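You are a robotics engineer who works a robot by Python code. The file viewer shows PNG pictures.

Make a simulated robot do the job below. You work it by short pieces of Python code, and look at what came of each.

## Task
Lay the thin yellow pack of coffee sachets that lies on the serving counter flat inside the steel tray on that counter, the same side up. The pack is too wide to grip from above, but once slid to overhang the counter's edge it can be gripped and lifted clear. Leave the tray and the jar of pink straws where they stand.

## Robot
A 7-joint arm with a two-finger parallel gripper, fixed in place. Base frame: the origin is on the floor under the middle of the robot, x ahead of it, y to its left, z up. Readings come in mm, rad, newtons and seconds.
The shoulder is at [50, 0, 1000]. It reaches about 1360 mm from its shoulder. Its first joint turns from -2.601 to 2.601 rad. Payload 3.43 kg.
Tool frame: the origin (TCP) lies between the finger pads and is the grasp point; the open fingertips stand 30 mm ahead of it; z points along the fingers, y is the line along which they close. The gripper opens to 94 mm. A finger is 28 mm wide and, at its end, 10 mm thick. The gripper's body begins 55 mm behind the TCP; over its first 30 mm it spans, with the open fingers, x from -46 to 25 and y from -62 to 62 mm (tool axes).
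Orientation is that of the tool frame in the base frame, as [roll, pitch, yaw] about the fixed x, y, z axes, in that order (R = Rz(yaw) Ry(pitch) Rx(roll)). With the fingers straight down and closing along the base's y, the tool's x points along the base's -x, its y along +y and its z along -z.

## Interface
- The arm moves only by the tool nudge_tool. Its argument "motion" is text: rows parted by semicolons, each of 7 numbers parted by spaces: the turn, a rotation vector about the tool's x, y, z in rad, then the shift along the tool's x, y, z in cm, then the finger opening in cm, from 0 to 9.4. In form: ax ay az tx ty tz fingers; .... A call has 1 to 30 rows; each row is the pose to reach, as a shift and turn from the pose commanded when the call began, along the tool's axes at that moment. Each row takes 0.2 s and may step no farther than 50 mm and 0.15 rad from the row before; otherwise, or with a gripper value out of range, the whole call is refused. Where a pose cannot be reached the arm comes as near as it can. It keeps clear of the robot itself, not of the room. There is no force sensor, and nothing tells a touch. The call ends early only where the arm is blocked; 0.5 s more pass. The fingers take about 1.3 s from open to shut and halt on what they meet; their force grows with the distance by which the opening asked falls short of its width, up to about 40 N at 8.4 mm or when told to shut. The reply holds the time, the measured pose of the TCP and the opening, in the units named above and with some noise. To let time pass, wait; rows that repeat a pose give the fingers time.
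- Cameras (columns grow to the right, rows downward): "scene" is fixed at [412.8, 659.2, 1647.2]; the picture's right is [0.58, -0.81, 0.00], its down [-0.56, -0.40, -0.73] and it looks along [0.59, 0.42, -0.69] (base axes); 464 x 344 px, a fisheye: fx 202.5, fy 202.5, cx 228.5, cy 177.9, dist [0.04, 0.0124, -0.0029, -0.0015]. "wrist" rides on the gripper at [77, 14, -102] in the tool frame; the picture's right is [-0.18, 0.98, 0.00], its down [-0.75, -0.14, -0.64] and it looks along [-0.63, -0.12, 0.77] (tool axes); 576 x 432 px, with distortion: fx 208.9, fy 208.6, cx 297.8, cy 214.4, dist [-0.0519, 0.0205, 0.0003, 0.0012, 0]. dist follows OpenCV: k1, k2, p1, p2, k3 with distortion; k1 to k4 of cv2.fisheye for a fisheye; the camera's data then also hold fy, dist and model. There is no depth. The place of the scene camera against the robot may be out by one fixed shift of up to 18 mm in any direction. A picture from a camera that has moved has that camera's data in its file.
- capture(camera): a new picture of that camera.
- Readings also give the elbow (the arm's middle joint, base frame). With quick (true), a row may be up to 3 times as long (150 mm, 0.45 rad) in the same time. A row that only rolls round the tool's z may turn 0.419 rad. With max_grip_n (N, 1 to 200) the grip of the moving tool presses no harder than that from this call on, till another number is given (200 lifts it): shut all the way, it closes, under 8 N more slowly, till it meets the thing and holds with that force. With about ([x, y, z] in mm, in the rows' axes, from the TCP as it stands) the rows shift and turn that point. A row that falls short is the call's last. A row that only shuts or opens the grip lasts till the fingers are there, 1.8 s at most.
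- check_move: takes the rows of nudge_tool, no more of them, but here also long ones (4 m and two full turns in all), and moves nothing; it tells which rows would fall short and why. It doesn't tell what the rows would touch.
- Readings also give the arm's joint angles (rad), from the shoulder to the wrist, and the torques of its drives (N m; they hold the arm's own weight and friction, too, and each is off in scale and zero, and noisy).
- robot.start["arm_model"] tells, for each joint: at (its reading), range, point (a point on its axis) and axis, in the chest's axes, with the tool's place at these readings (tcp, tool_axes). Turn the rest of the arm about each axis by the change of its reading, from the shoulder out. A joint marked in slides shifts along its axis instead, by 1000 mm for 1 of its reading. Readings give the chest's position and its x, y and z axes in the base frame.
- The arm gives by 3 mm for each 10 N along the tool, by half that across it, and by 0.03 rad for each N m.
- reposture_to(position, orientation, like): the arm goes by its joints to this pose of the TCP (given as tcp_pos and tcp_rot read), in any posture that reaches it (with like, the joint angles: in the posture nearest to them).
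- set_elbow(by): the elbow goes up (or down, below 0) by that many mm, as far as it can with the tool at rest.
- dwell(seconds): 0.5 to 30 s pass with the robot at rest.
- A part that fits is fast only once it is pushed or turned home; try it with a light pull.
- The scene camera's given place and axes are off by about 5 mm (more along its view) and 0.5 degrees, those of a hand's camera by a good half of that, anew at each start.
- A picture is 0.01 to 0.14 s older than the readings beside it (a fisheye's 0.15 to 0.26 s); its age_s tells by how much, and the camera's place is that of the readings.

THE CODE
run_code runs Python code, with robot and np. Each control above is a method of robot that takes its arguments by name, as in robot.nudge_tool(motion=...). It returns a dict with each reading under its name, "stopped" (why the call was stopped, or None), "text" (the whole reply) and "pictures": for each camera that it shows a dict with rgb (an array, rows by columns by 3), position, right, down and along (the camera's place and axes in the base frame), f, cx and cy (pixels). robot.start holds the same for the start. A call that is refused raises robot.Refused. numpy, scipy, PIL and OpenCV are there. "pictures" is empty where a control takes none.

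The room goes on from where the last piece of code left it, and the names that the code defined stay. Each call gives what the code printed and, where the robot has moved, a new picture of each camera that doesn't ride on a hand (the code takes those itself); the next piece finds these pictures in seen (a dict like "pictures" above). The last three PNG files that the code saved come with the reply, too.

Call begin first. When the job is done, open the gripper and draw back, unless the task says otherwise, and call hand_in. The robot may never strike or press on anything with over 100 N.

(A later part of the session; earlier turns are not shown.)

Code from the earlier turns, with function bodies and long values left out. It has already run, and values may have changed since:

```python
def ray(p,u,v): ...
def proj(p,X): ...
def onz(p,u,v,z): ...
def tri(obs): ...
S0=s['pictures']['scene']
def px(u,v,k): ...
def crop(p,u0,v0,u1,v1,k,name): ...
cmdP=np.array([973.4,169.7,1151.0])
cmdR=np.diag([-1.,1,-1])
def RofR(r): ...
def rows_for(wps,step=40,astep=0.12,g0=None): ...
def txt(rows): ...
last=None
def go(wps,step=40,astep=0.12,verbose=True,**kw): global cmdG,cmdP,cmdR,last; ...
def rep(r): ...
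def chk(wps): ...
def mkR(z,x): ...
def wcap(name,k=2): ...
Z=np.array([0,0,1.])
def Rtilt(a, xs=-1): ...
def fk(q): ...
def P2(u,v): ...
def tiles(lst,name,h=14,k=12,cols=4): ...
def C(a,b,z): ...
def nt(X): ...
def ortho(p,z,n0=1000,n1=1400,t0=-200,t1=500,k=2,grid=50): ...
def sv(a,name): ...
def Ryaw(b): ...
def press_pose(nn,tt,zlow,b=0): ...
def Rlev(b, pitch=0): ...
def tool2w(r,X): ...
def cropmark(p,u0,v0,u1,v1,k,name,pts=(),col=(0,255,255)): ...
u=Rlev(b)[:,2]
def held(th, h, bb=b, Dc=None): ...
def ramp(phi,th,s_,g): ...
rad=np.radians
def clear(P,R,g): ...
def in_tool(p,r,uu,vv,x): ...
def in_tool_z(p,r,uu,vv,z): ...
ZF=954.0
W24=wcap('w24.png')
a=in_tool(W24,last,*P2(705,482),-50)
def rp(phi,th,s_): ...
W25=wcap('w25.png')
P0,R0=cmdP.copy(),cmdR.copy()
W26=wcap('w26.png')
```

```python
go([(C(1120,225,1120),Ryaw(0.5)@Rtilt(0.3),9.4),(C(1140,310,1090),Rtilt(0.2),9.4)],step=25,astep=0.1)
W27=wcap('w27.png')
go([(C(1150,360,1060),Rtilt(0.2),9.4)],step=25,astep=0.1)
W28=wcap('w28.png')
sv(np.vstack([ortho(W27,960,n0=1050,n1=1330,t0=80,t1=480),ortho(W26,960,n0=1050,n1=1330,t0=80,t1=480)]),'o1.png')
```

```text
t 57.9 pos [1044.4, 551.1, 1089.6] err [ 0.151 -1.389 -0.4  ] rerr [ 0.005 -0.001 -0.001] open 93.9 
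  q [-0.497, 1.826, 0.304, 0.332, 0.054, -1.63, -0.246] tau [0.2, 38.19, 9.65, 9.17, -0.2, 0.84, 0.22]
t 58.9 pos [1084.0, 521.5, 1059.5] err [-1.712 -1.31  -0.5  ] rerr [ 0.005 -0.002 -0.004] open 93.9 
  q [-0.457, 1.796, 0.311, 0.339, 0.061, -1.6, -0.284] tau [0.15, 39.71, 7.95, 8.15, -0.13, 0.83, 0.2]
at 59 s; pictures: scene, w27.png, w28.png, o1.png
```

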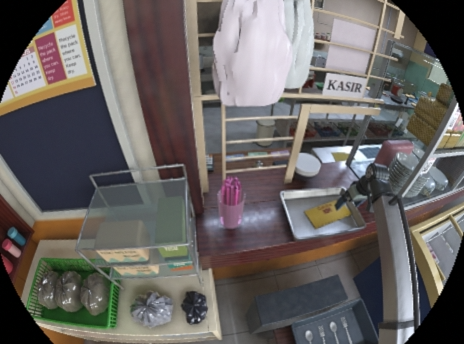

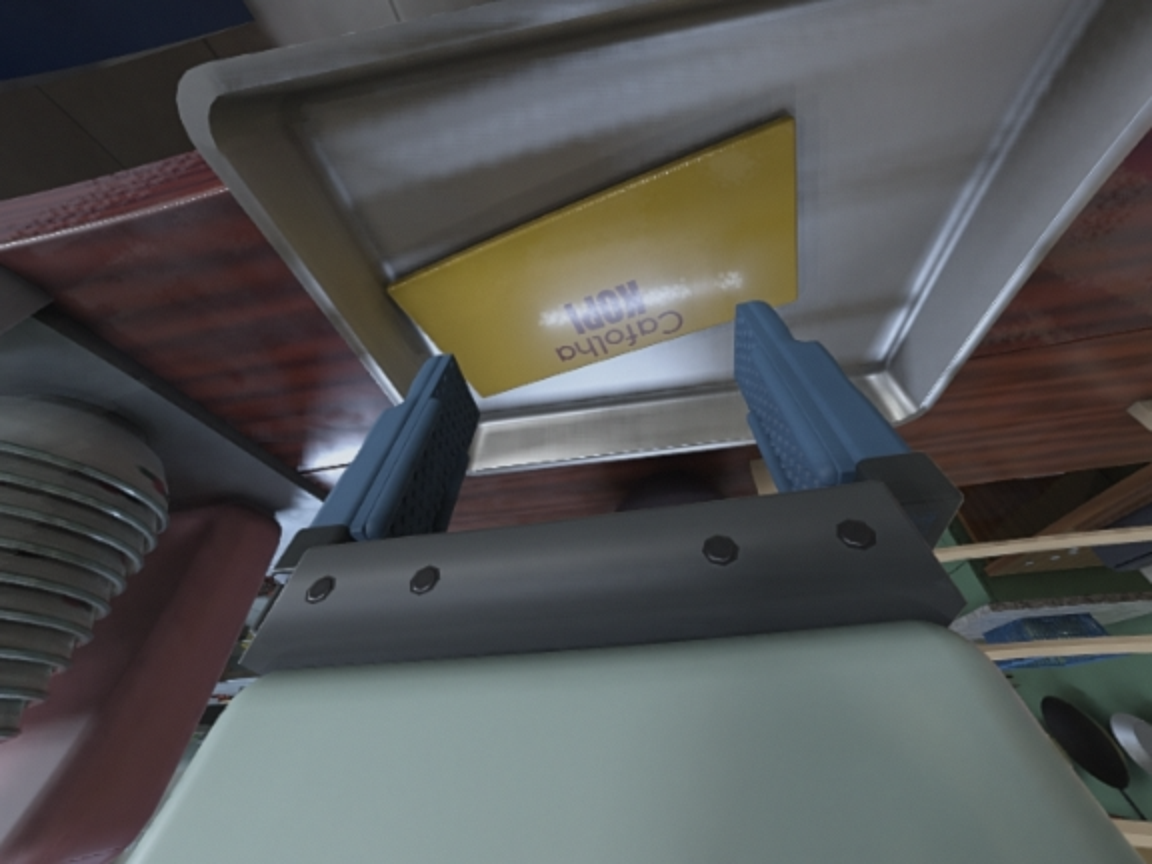

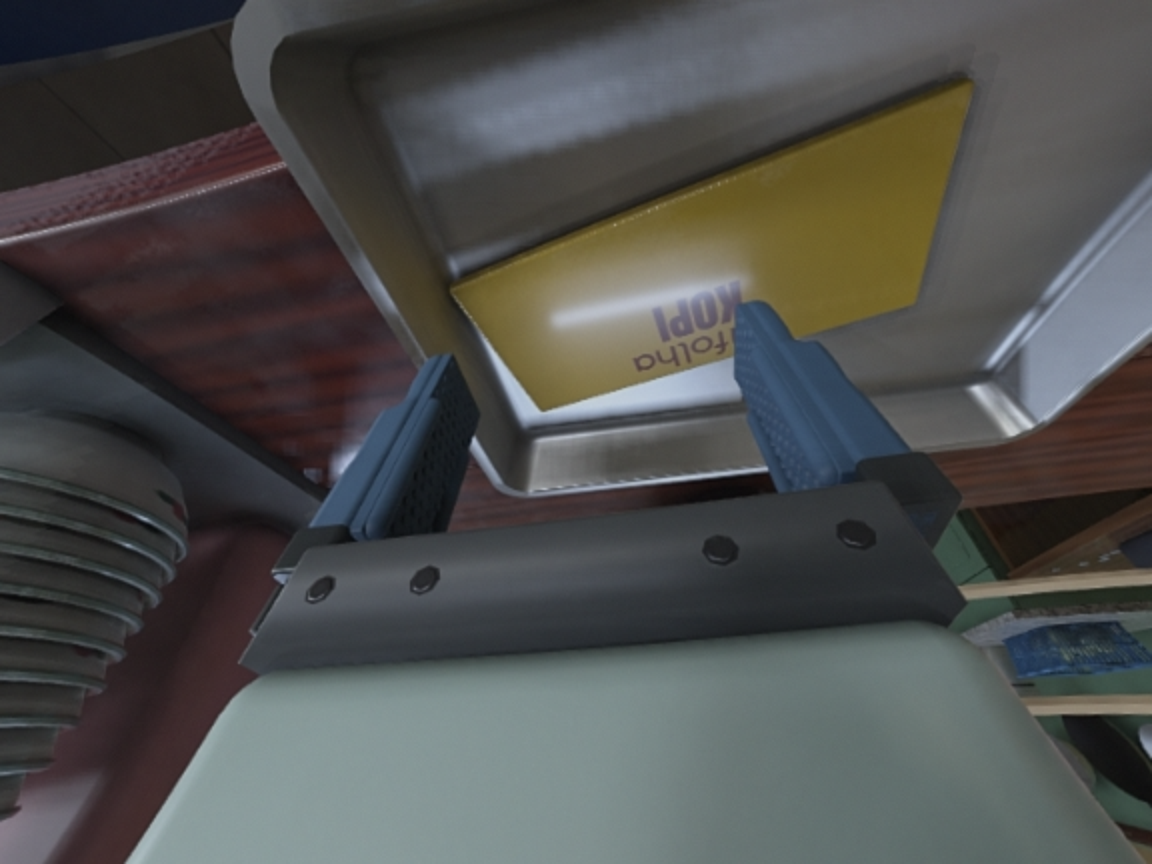

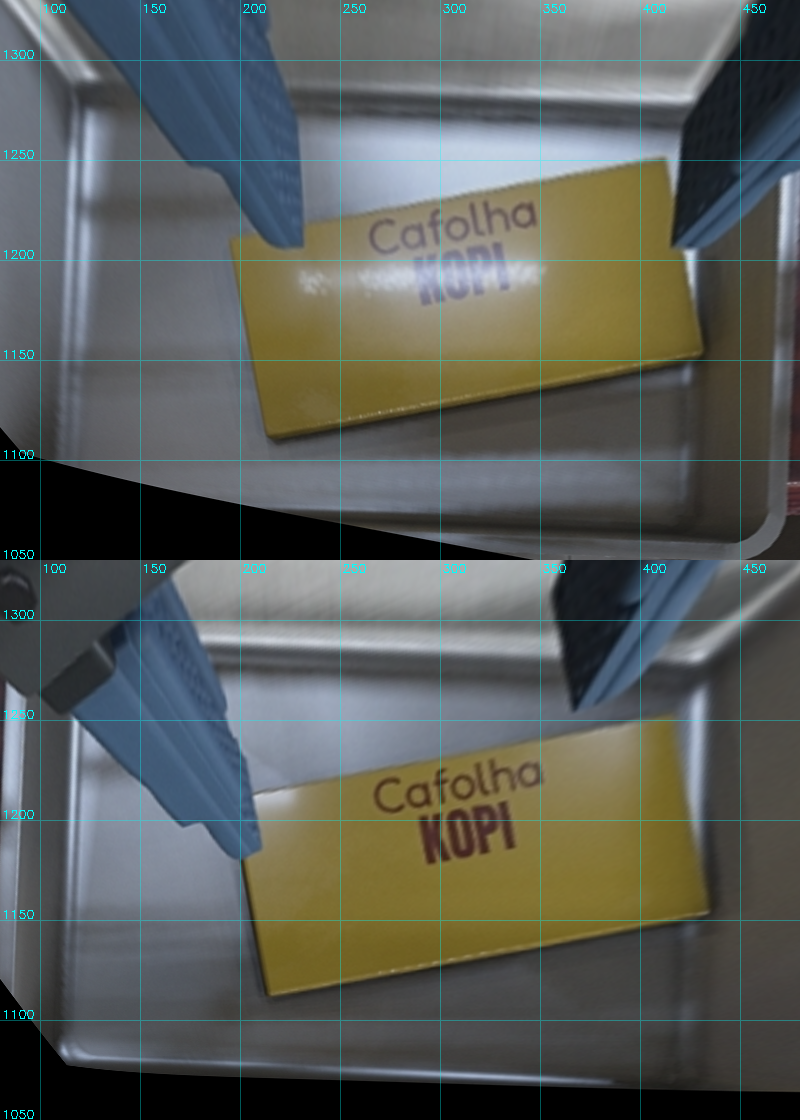

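```python
obs2=dict(
 wall=[(W25,*P2(275,234)),(W26,*P2(374,195)),(W27,*P2(388,292)),(W28,*P2(451,291))],
 far_r=[(W25,*P2(368,384)),(W26,*P2(433,331)),(W27,*P2(483,397)),(W28,*P2(544,411))],
 near_l=[(W25,*P2(657,196)),(W26,*P2(717,148)),(W27,*P2(793,121)),(W28,*P2(971,83))],
 far_l=[(W25,*P2(677,448)),(W27,*P2(796,301)),(W28,*P2(915,304))])
for k,o in obs2.items():
    a=tri(o);print(k,nt(a[0]),a[1])
tiles(sum(obs2.values(),[]),'t.png',k=10)
```

```text
wall [1152.937  428.651  963.464] [np.float64(0.9), np.float64(0.4), np.float64(0.5), np.float64(0.6)]
far_r [1247.079  408.811  965.677] [np.float64(1.6), np.float64(2.1), np.float64(1.3), np.float64(0.6)]
near_l [1112.664  213.208  961.686] [np.float64(1.2), np.float64(0.5), np.float64(0.8), np.float64(0.8)]
far_l [1209.993  194.68   962.59 ] [np.float64(0.5), np.float64(1.1), np.float64(1.1)]
at 59 s; pictures: t.png
```

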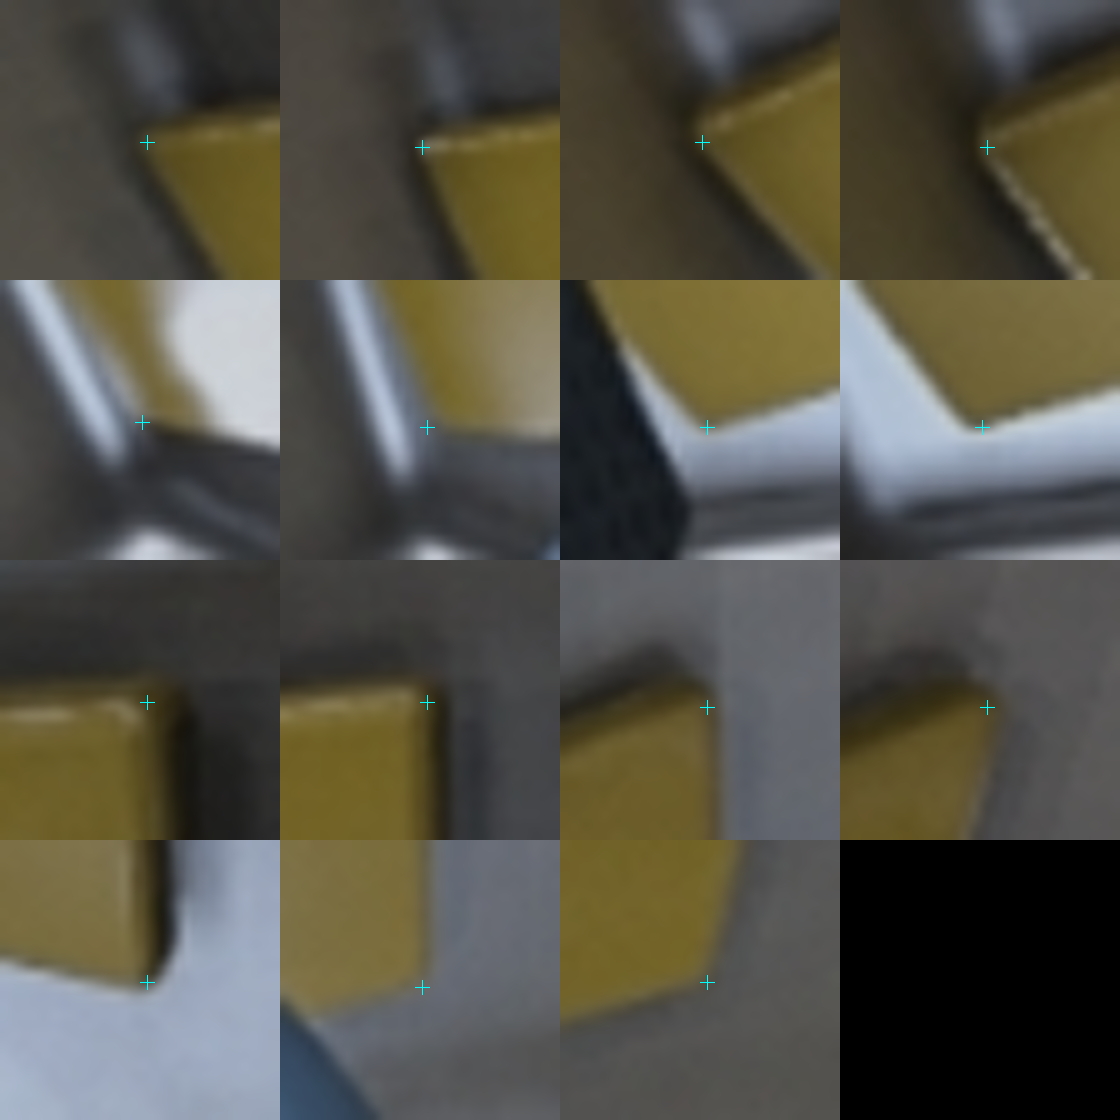

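```python
go([(*press_pose(1178,312,1010,-0.1),4.5)],step=15)
go([press_pose(1178,312,972,-0.1)],step=10)
base=np.mean([robot.dwell(seconds=0.5)['joint torques'][1] for i in range(3)]);print('base',base)
for zl in np.arange(967,955,-1.25):
    r=go([press_pose(1178,312,zl,-0.1)],verbose=False)
    r2=robot.dwell(seconds=0.5)
    tq=(r['joint torques'][1]+r2['joint torques'][1])/2
    print(zl,r2['tcp_pos'][2]-32.8,tq)
    if base-tq>3.0: break
W29=wcap('w29.png')
```

```text
t 60.4 pos [1076.6, 579.6, 1041.0] err [ 0.267 -0.784 -1.797] rerr [-0.    -0.003  0.005] open 59.3 
  q [-0.497, 1.775, 0.311, 0.337, 0.101, -1.491, -0.353] tau [0.63, 40.55, 7.62, 8.2, 0.08, 0.77, 0.25]
t 61.6 pos [1075.7, 580.3, 1003.9] err [-0.633 -0.084 -0.897] rerr [-0.    -0.     0.002] open 45.7 
  q [-0.497, 1.744, 0.307, 0.333, 0.103, -1.461, -0.354] tau [0.25, 40.86, 5.69, 6.77, -0.04, 0.98, 0.21]
base 39.766666666666666
967.0 966.2 40.04
965.75 965.2 39.625
964.5 964.6 39.834999999999994
963.25 963.3000000000001 39.79
962.0 962.2 39.545
960.75 961.7 36.91
959.5 961.7 33.495000000000005
at 70 s; pictures: scene, w29.png
```

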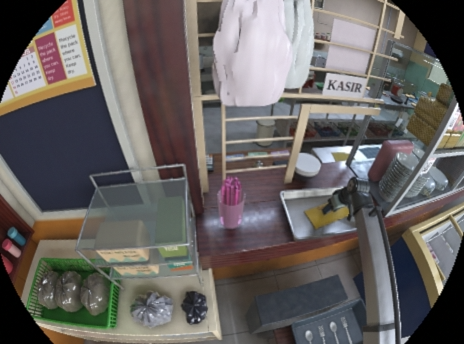

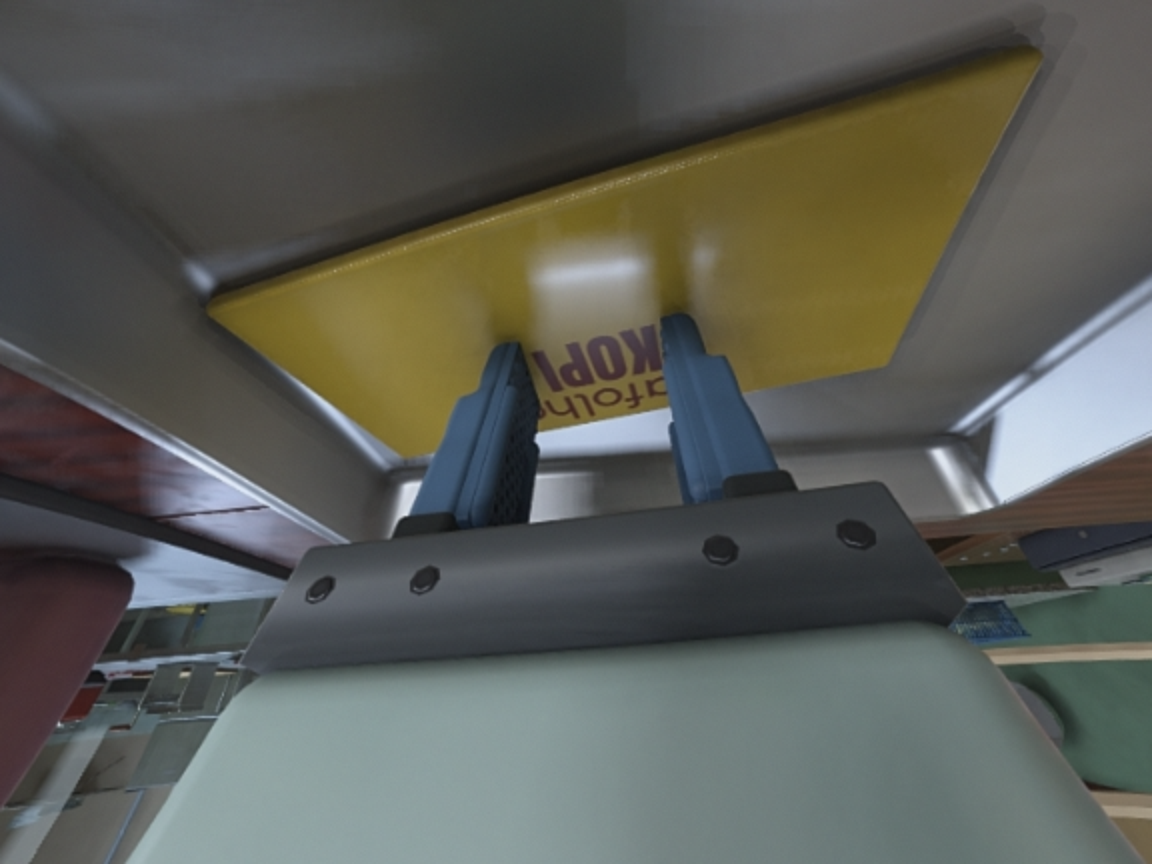

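```python
go([press_pose(1178,312,960.3,-0.1),press_pose(1178,304,960.3,-0.08)],step=2)
W30=wcap('w30.png')
sv(np.vstack([ortho(W29,954,n0=1100,n1=1400,t0=60,t1=560),ortho(W30,954,n0=1100,n1=1400,t0=60,t1=560)]),'o1.png')
```

```text
t 71.2 pos [1071.6, 586.2, 994.8] err [0.666 0.034 1.703] rerr [-0.    -0.002  0.004] open 45.6 
  q [-0.504, 1.735, 0.305, 0.332, 0.096, -1.45, -0.332] tau [-1.64, 33.72, 3.41, 4.63, 0.29, 0.63, 0.26]
at 71 s; pictures: scene, w30.png, o1.png
```

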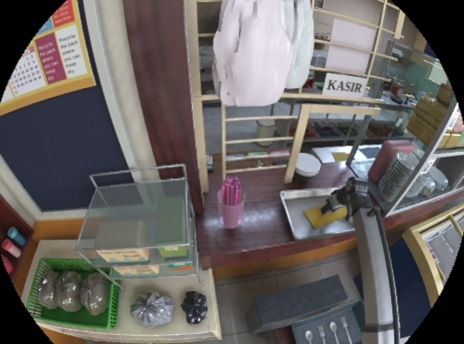

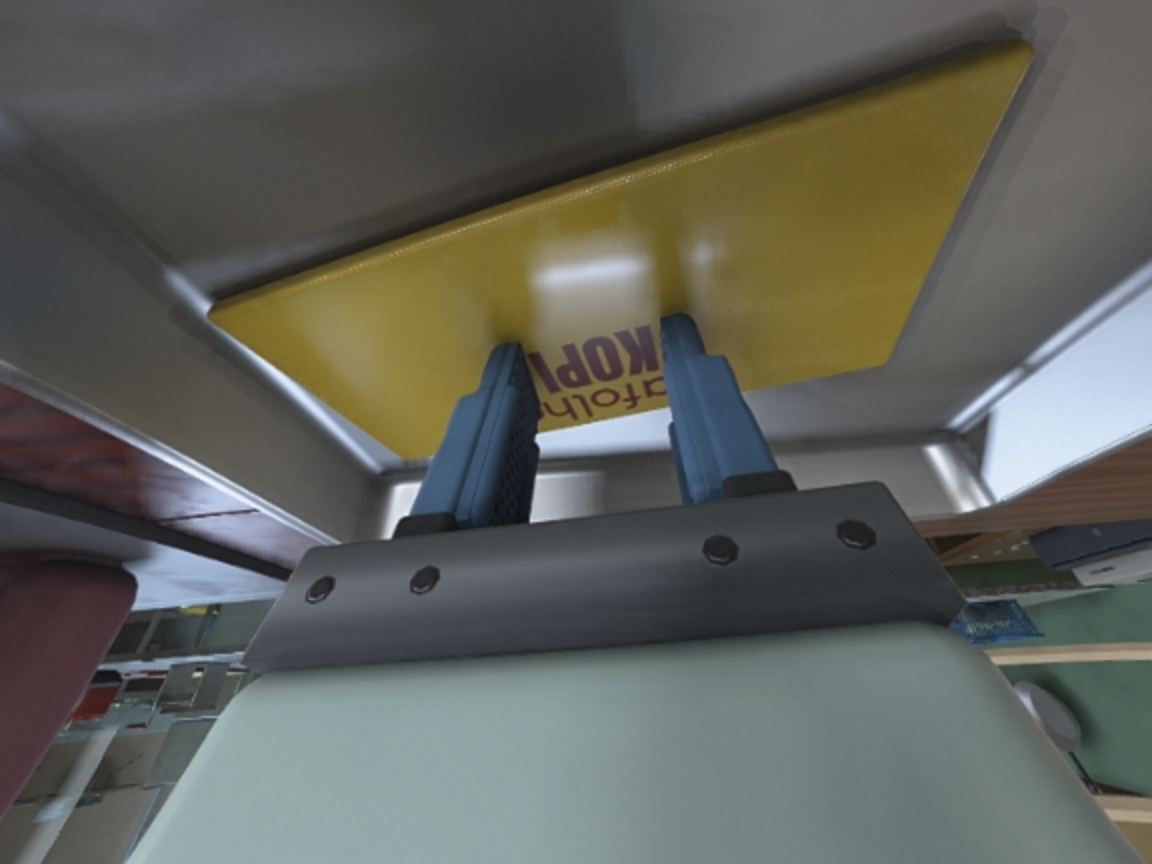

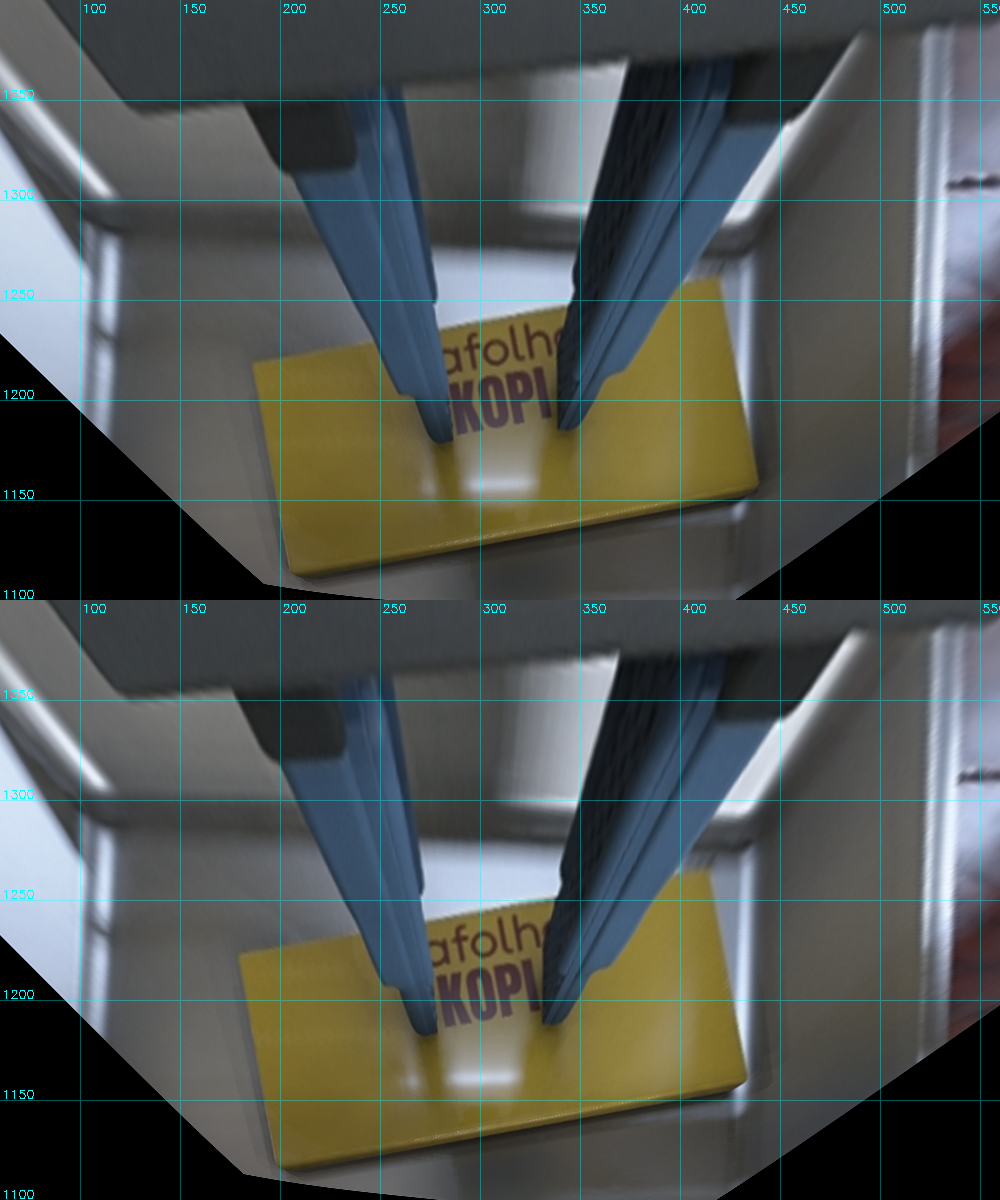

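```python
go([press_pose(1179,276,960.5,0.06)],step=3)
go([press_pose(1179,276,975,0.06)],step=5)
go([(*press_pose(1165,276,1060,0.03),9.4)],step=20)
W31=wcap('w31.png')
go([(C(1066,198,1150),Rtilt(0.0),9.4)],step=25,astep=0.08)
W32=wcap('w32.png')
go([([900,400,1150],Rtilt(0.0),9.4)],step=30)
robot.dwell(seconds=1.0)
S1=robot.capture(camera='scene')['pictures']['scene']
sv(np.vstack([cropmark(S0,190,160,400,265,5,None),cropmark(S1,190,160,400,265,5,None)]),'c.png')
```

```text
t 73.5 pos [1052.0, 605.8, 994.1] err [-0.97  -1.039  0.803] rerr [0.001 0.002 0.002] open 45.6 
  q [-0.536, 1.737, 0.302, 0.328, 0.045, -1.442, -0.157] tau [-1.26, 35.28, 4.33, 6.43, 0.08, 0.66, 0.29]
t 74.5 pos [1053.0, 607.1, 1007.4] err [ 0.03   0.261 -0.397] rerr [-0.002  0.002 -0.001] open 46.1 
  q [-0.536, 1.747, 0.302, 0.328, 0.045, -1.454, -0.155] tau [-0.05, 39.77, 6.14, 7.15, -0.11, 0.85, 0.2]
t 75.8 pos [1042.4, 598.4, 1092.7] err [-0.259  1.023 -0.097] rerr [-0.    -0.002  0.004] open 94.3 
  q [-0.532, 1.824, 0.305, 0.332, 0.056, -1.529, -0.187] tau [0.57, 38.8, 8.9, 8.83, -0.08, 0.85, 0.17]
t 77.6 pos [914.2, 581.4, 1149.1] err [ 0.507 -2.316 -0.9  ] rerr [-0.002  0.001 -0.005] open 94.3 
  q [-0.592, 1.895, 0.288, 0.312, 0.0, -1.895, -0.155] tau [0.24, 36.77, 12.35, 10.81, -0.11, 0.47, 0.15]
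t 79.4 pos [899.3, 398.1, 1148.8] err [-0.7 -1.9 -1.2] rerr [ 0.     0.    -0.004] open 94.3 
  q [-0.438, 1.927, 0.239, 0.262, 0.003, -1.927, -0.309] tau [0.0, 33.08, 13.44, 11.66, -0.24, 0.51, 0.21]
at 80 s; pictures: scene, w31.png, w32.png, c.png
```

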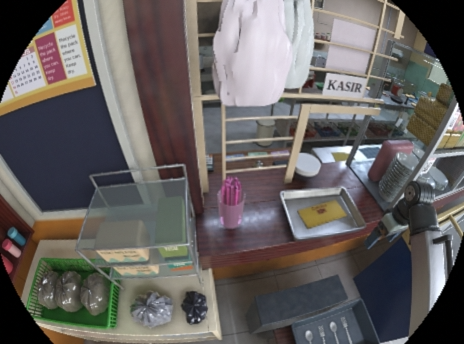

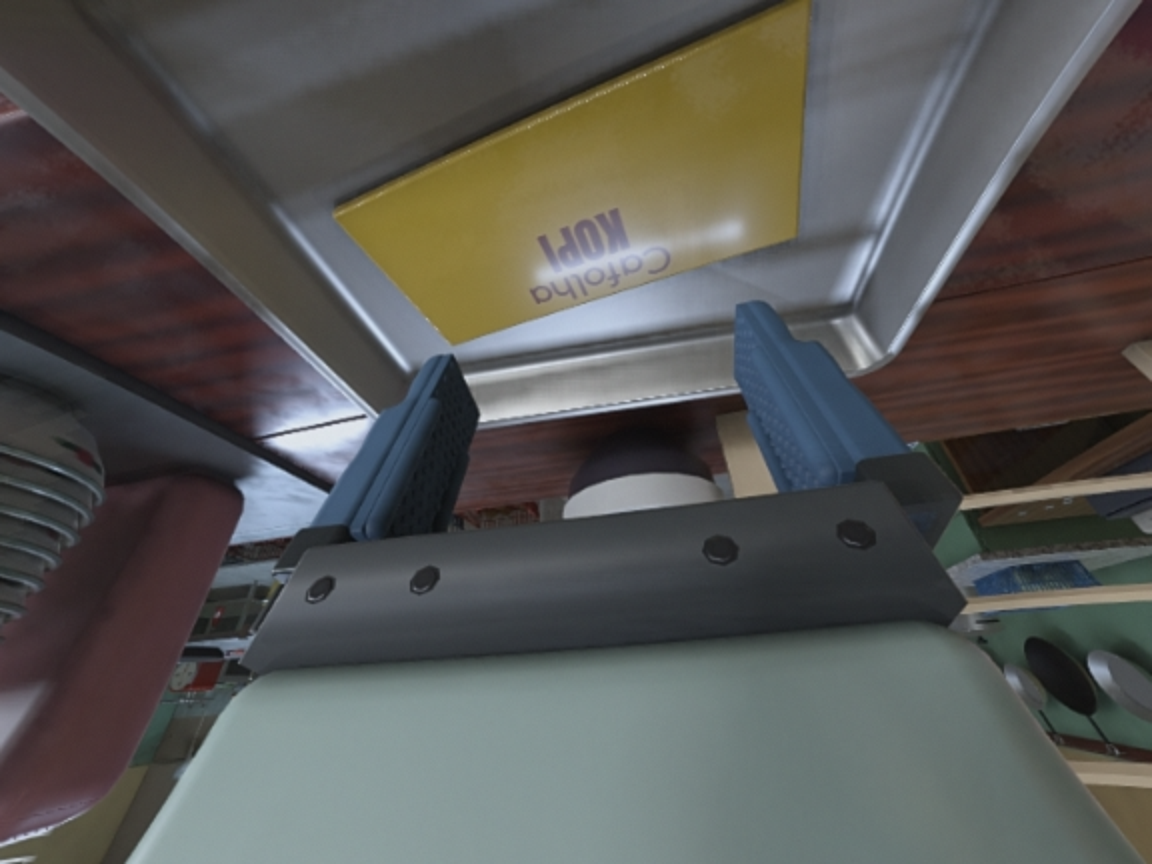

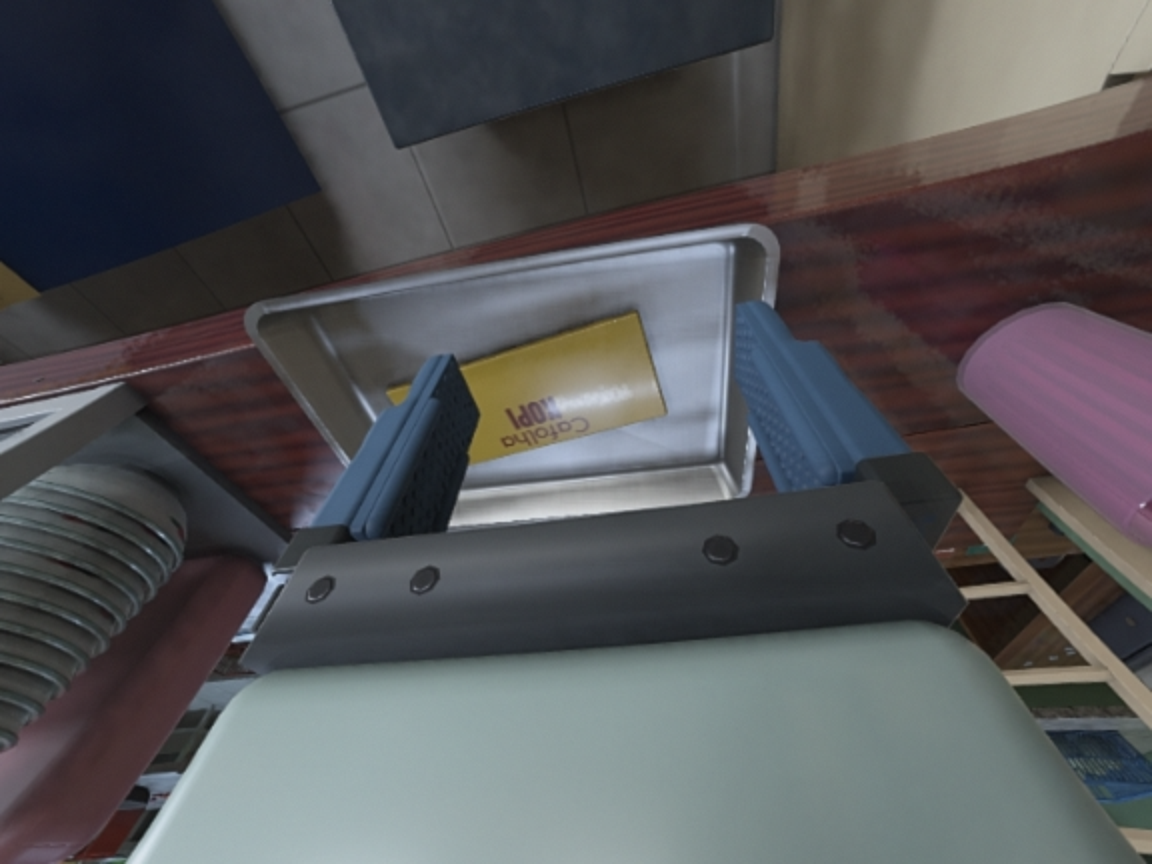

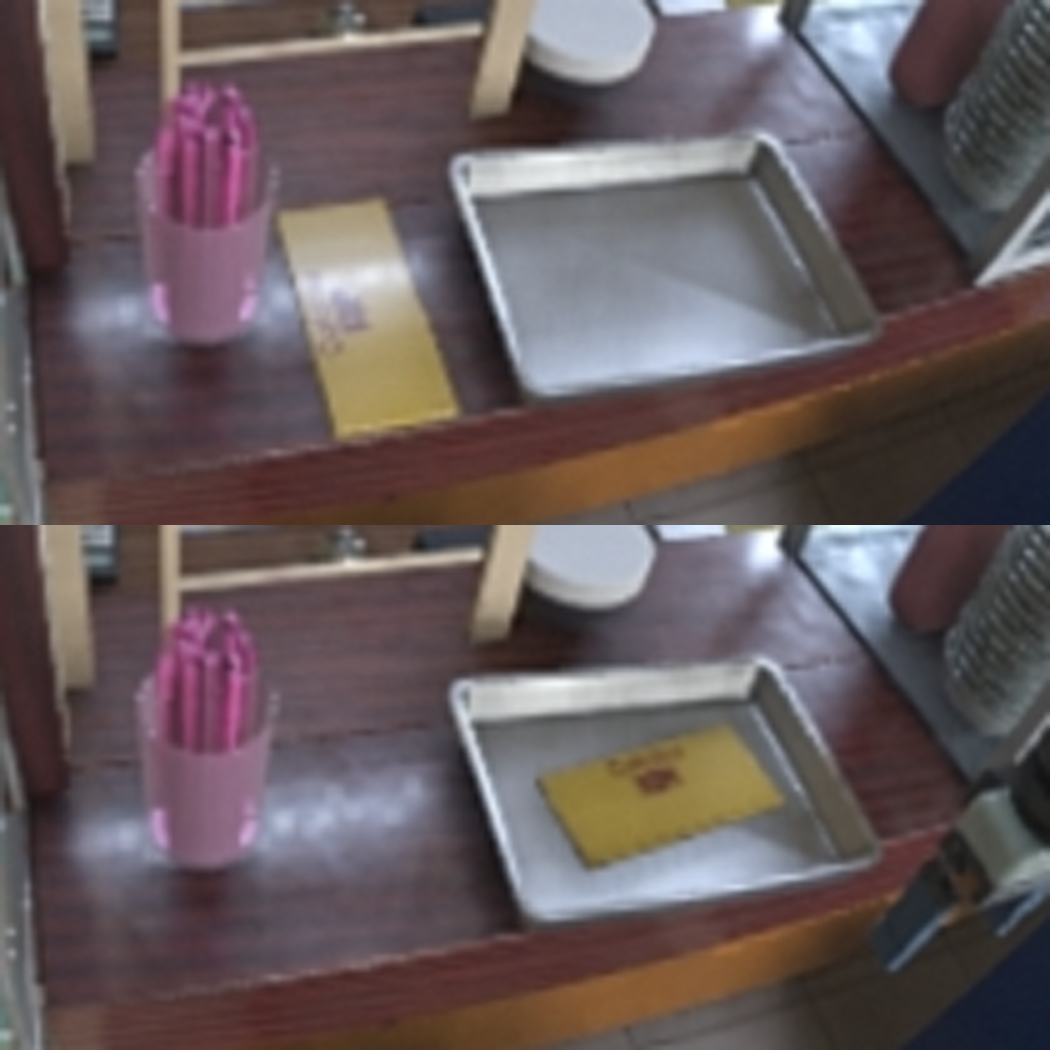

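Request:
hand_in()

```text
Handed in.
```

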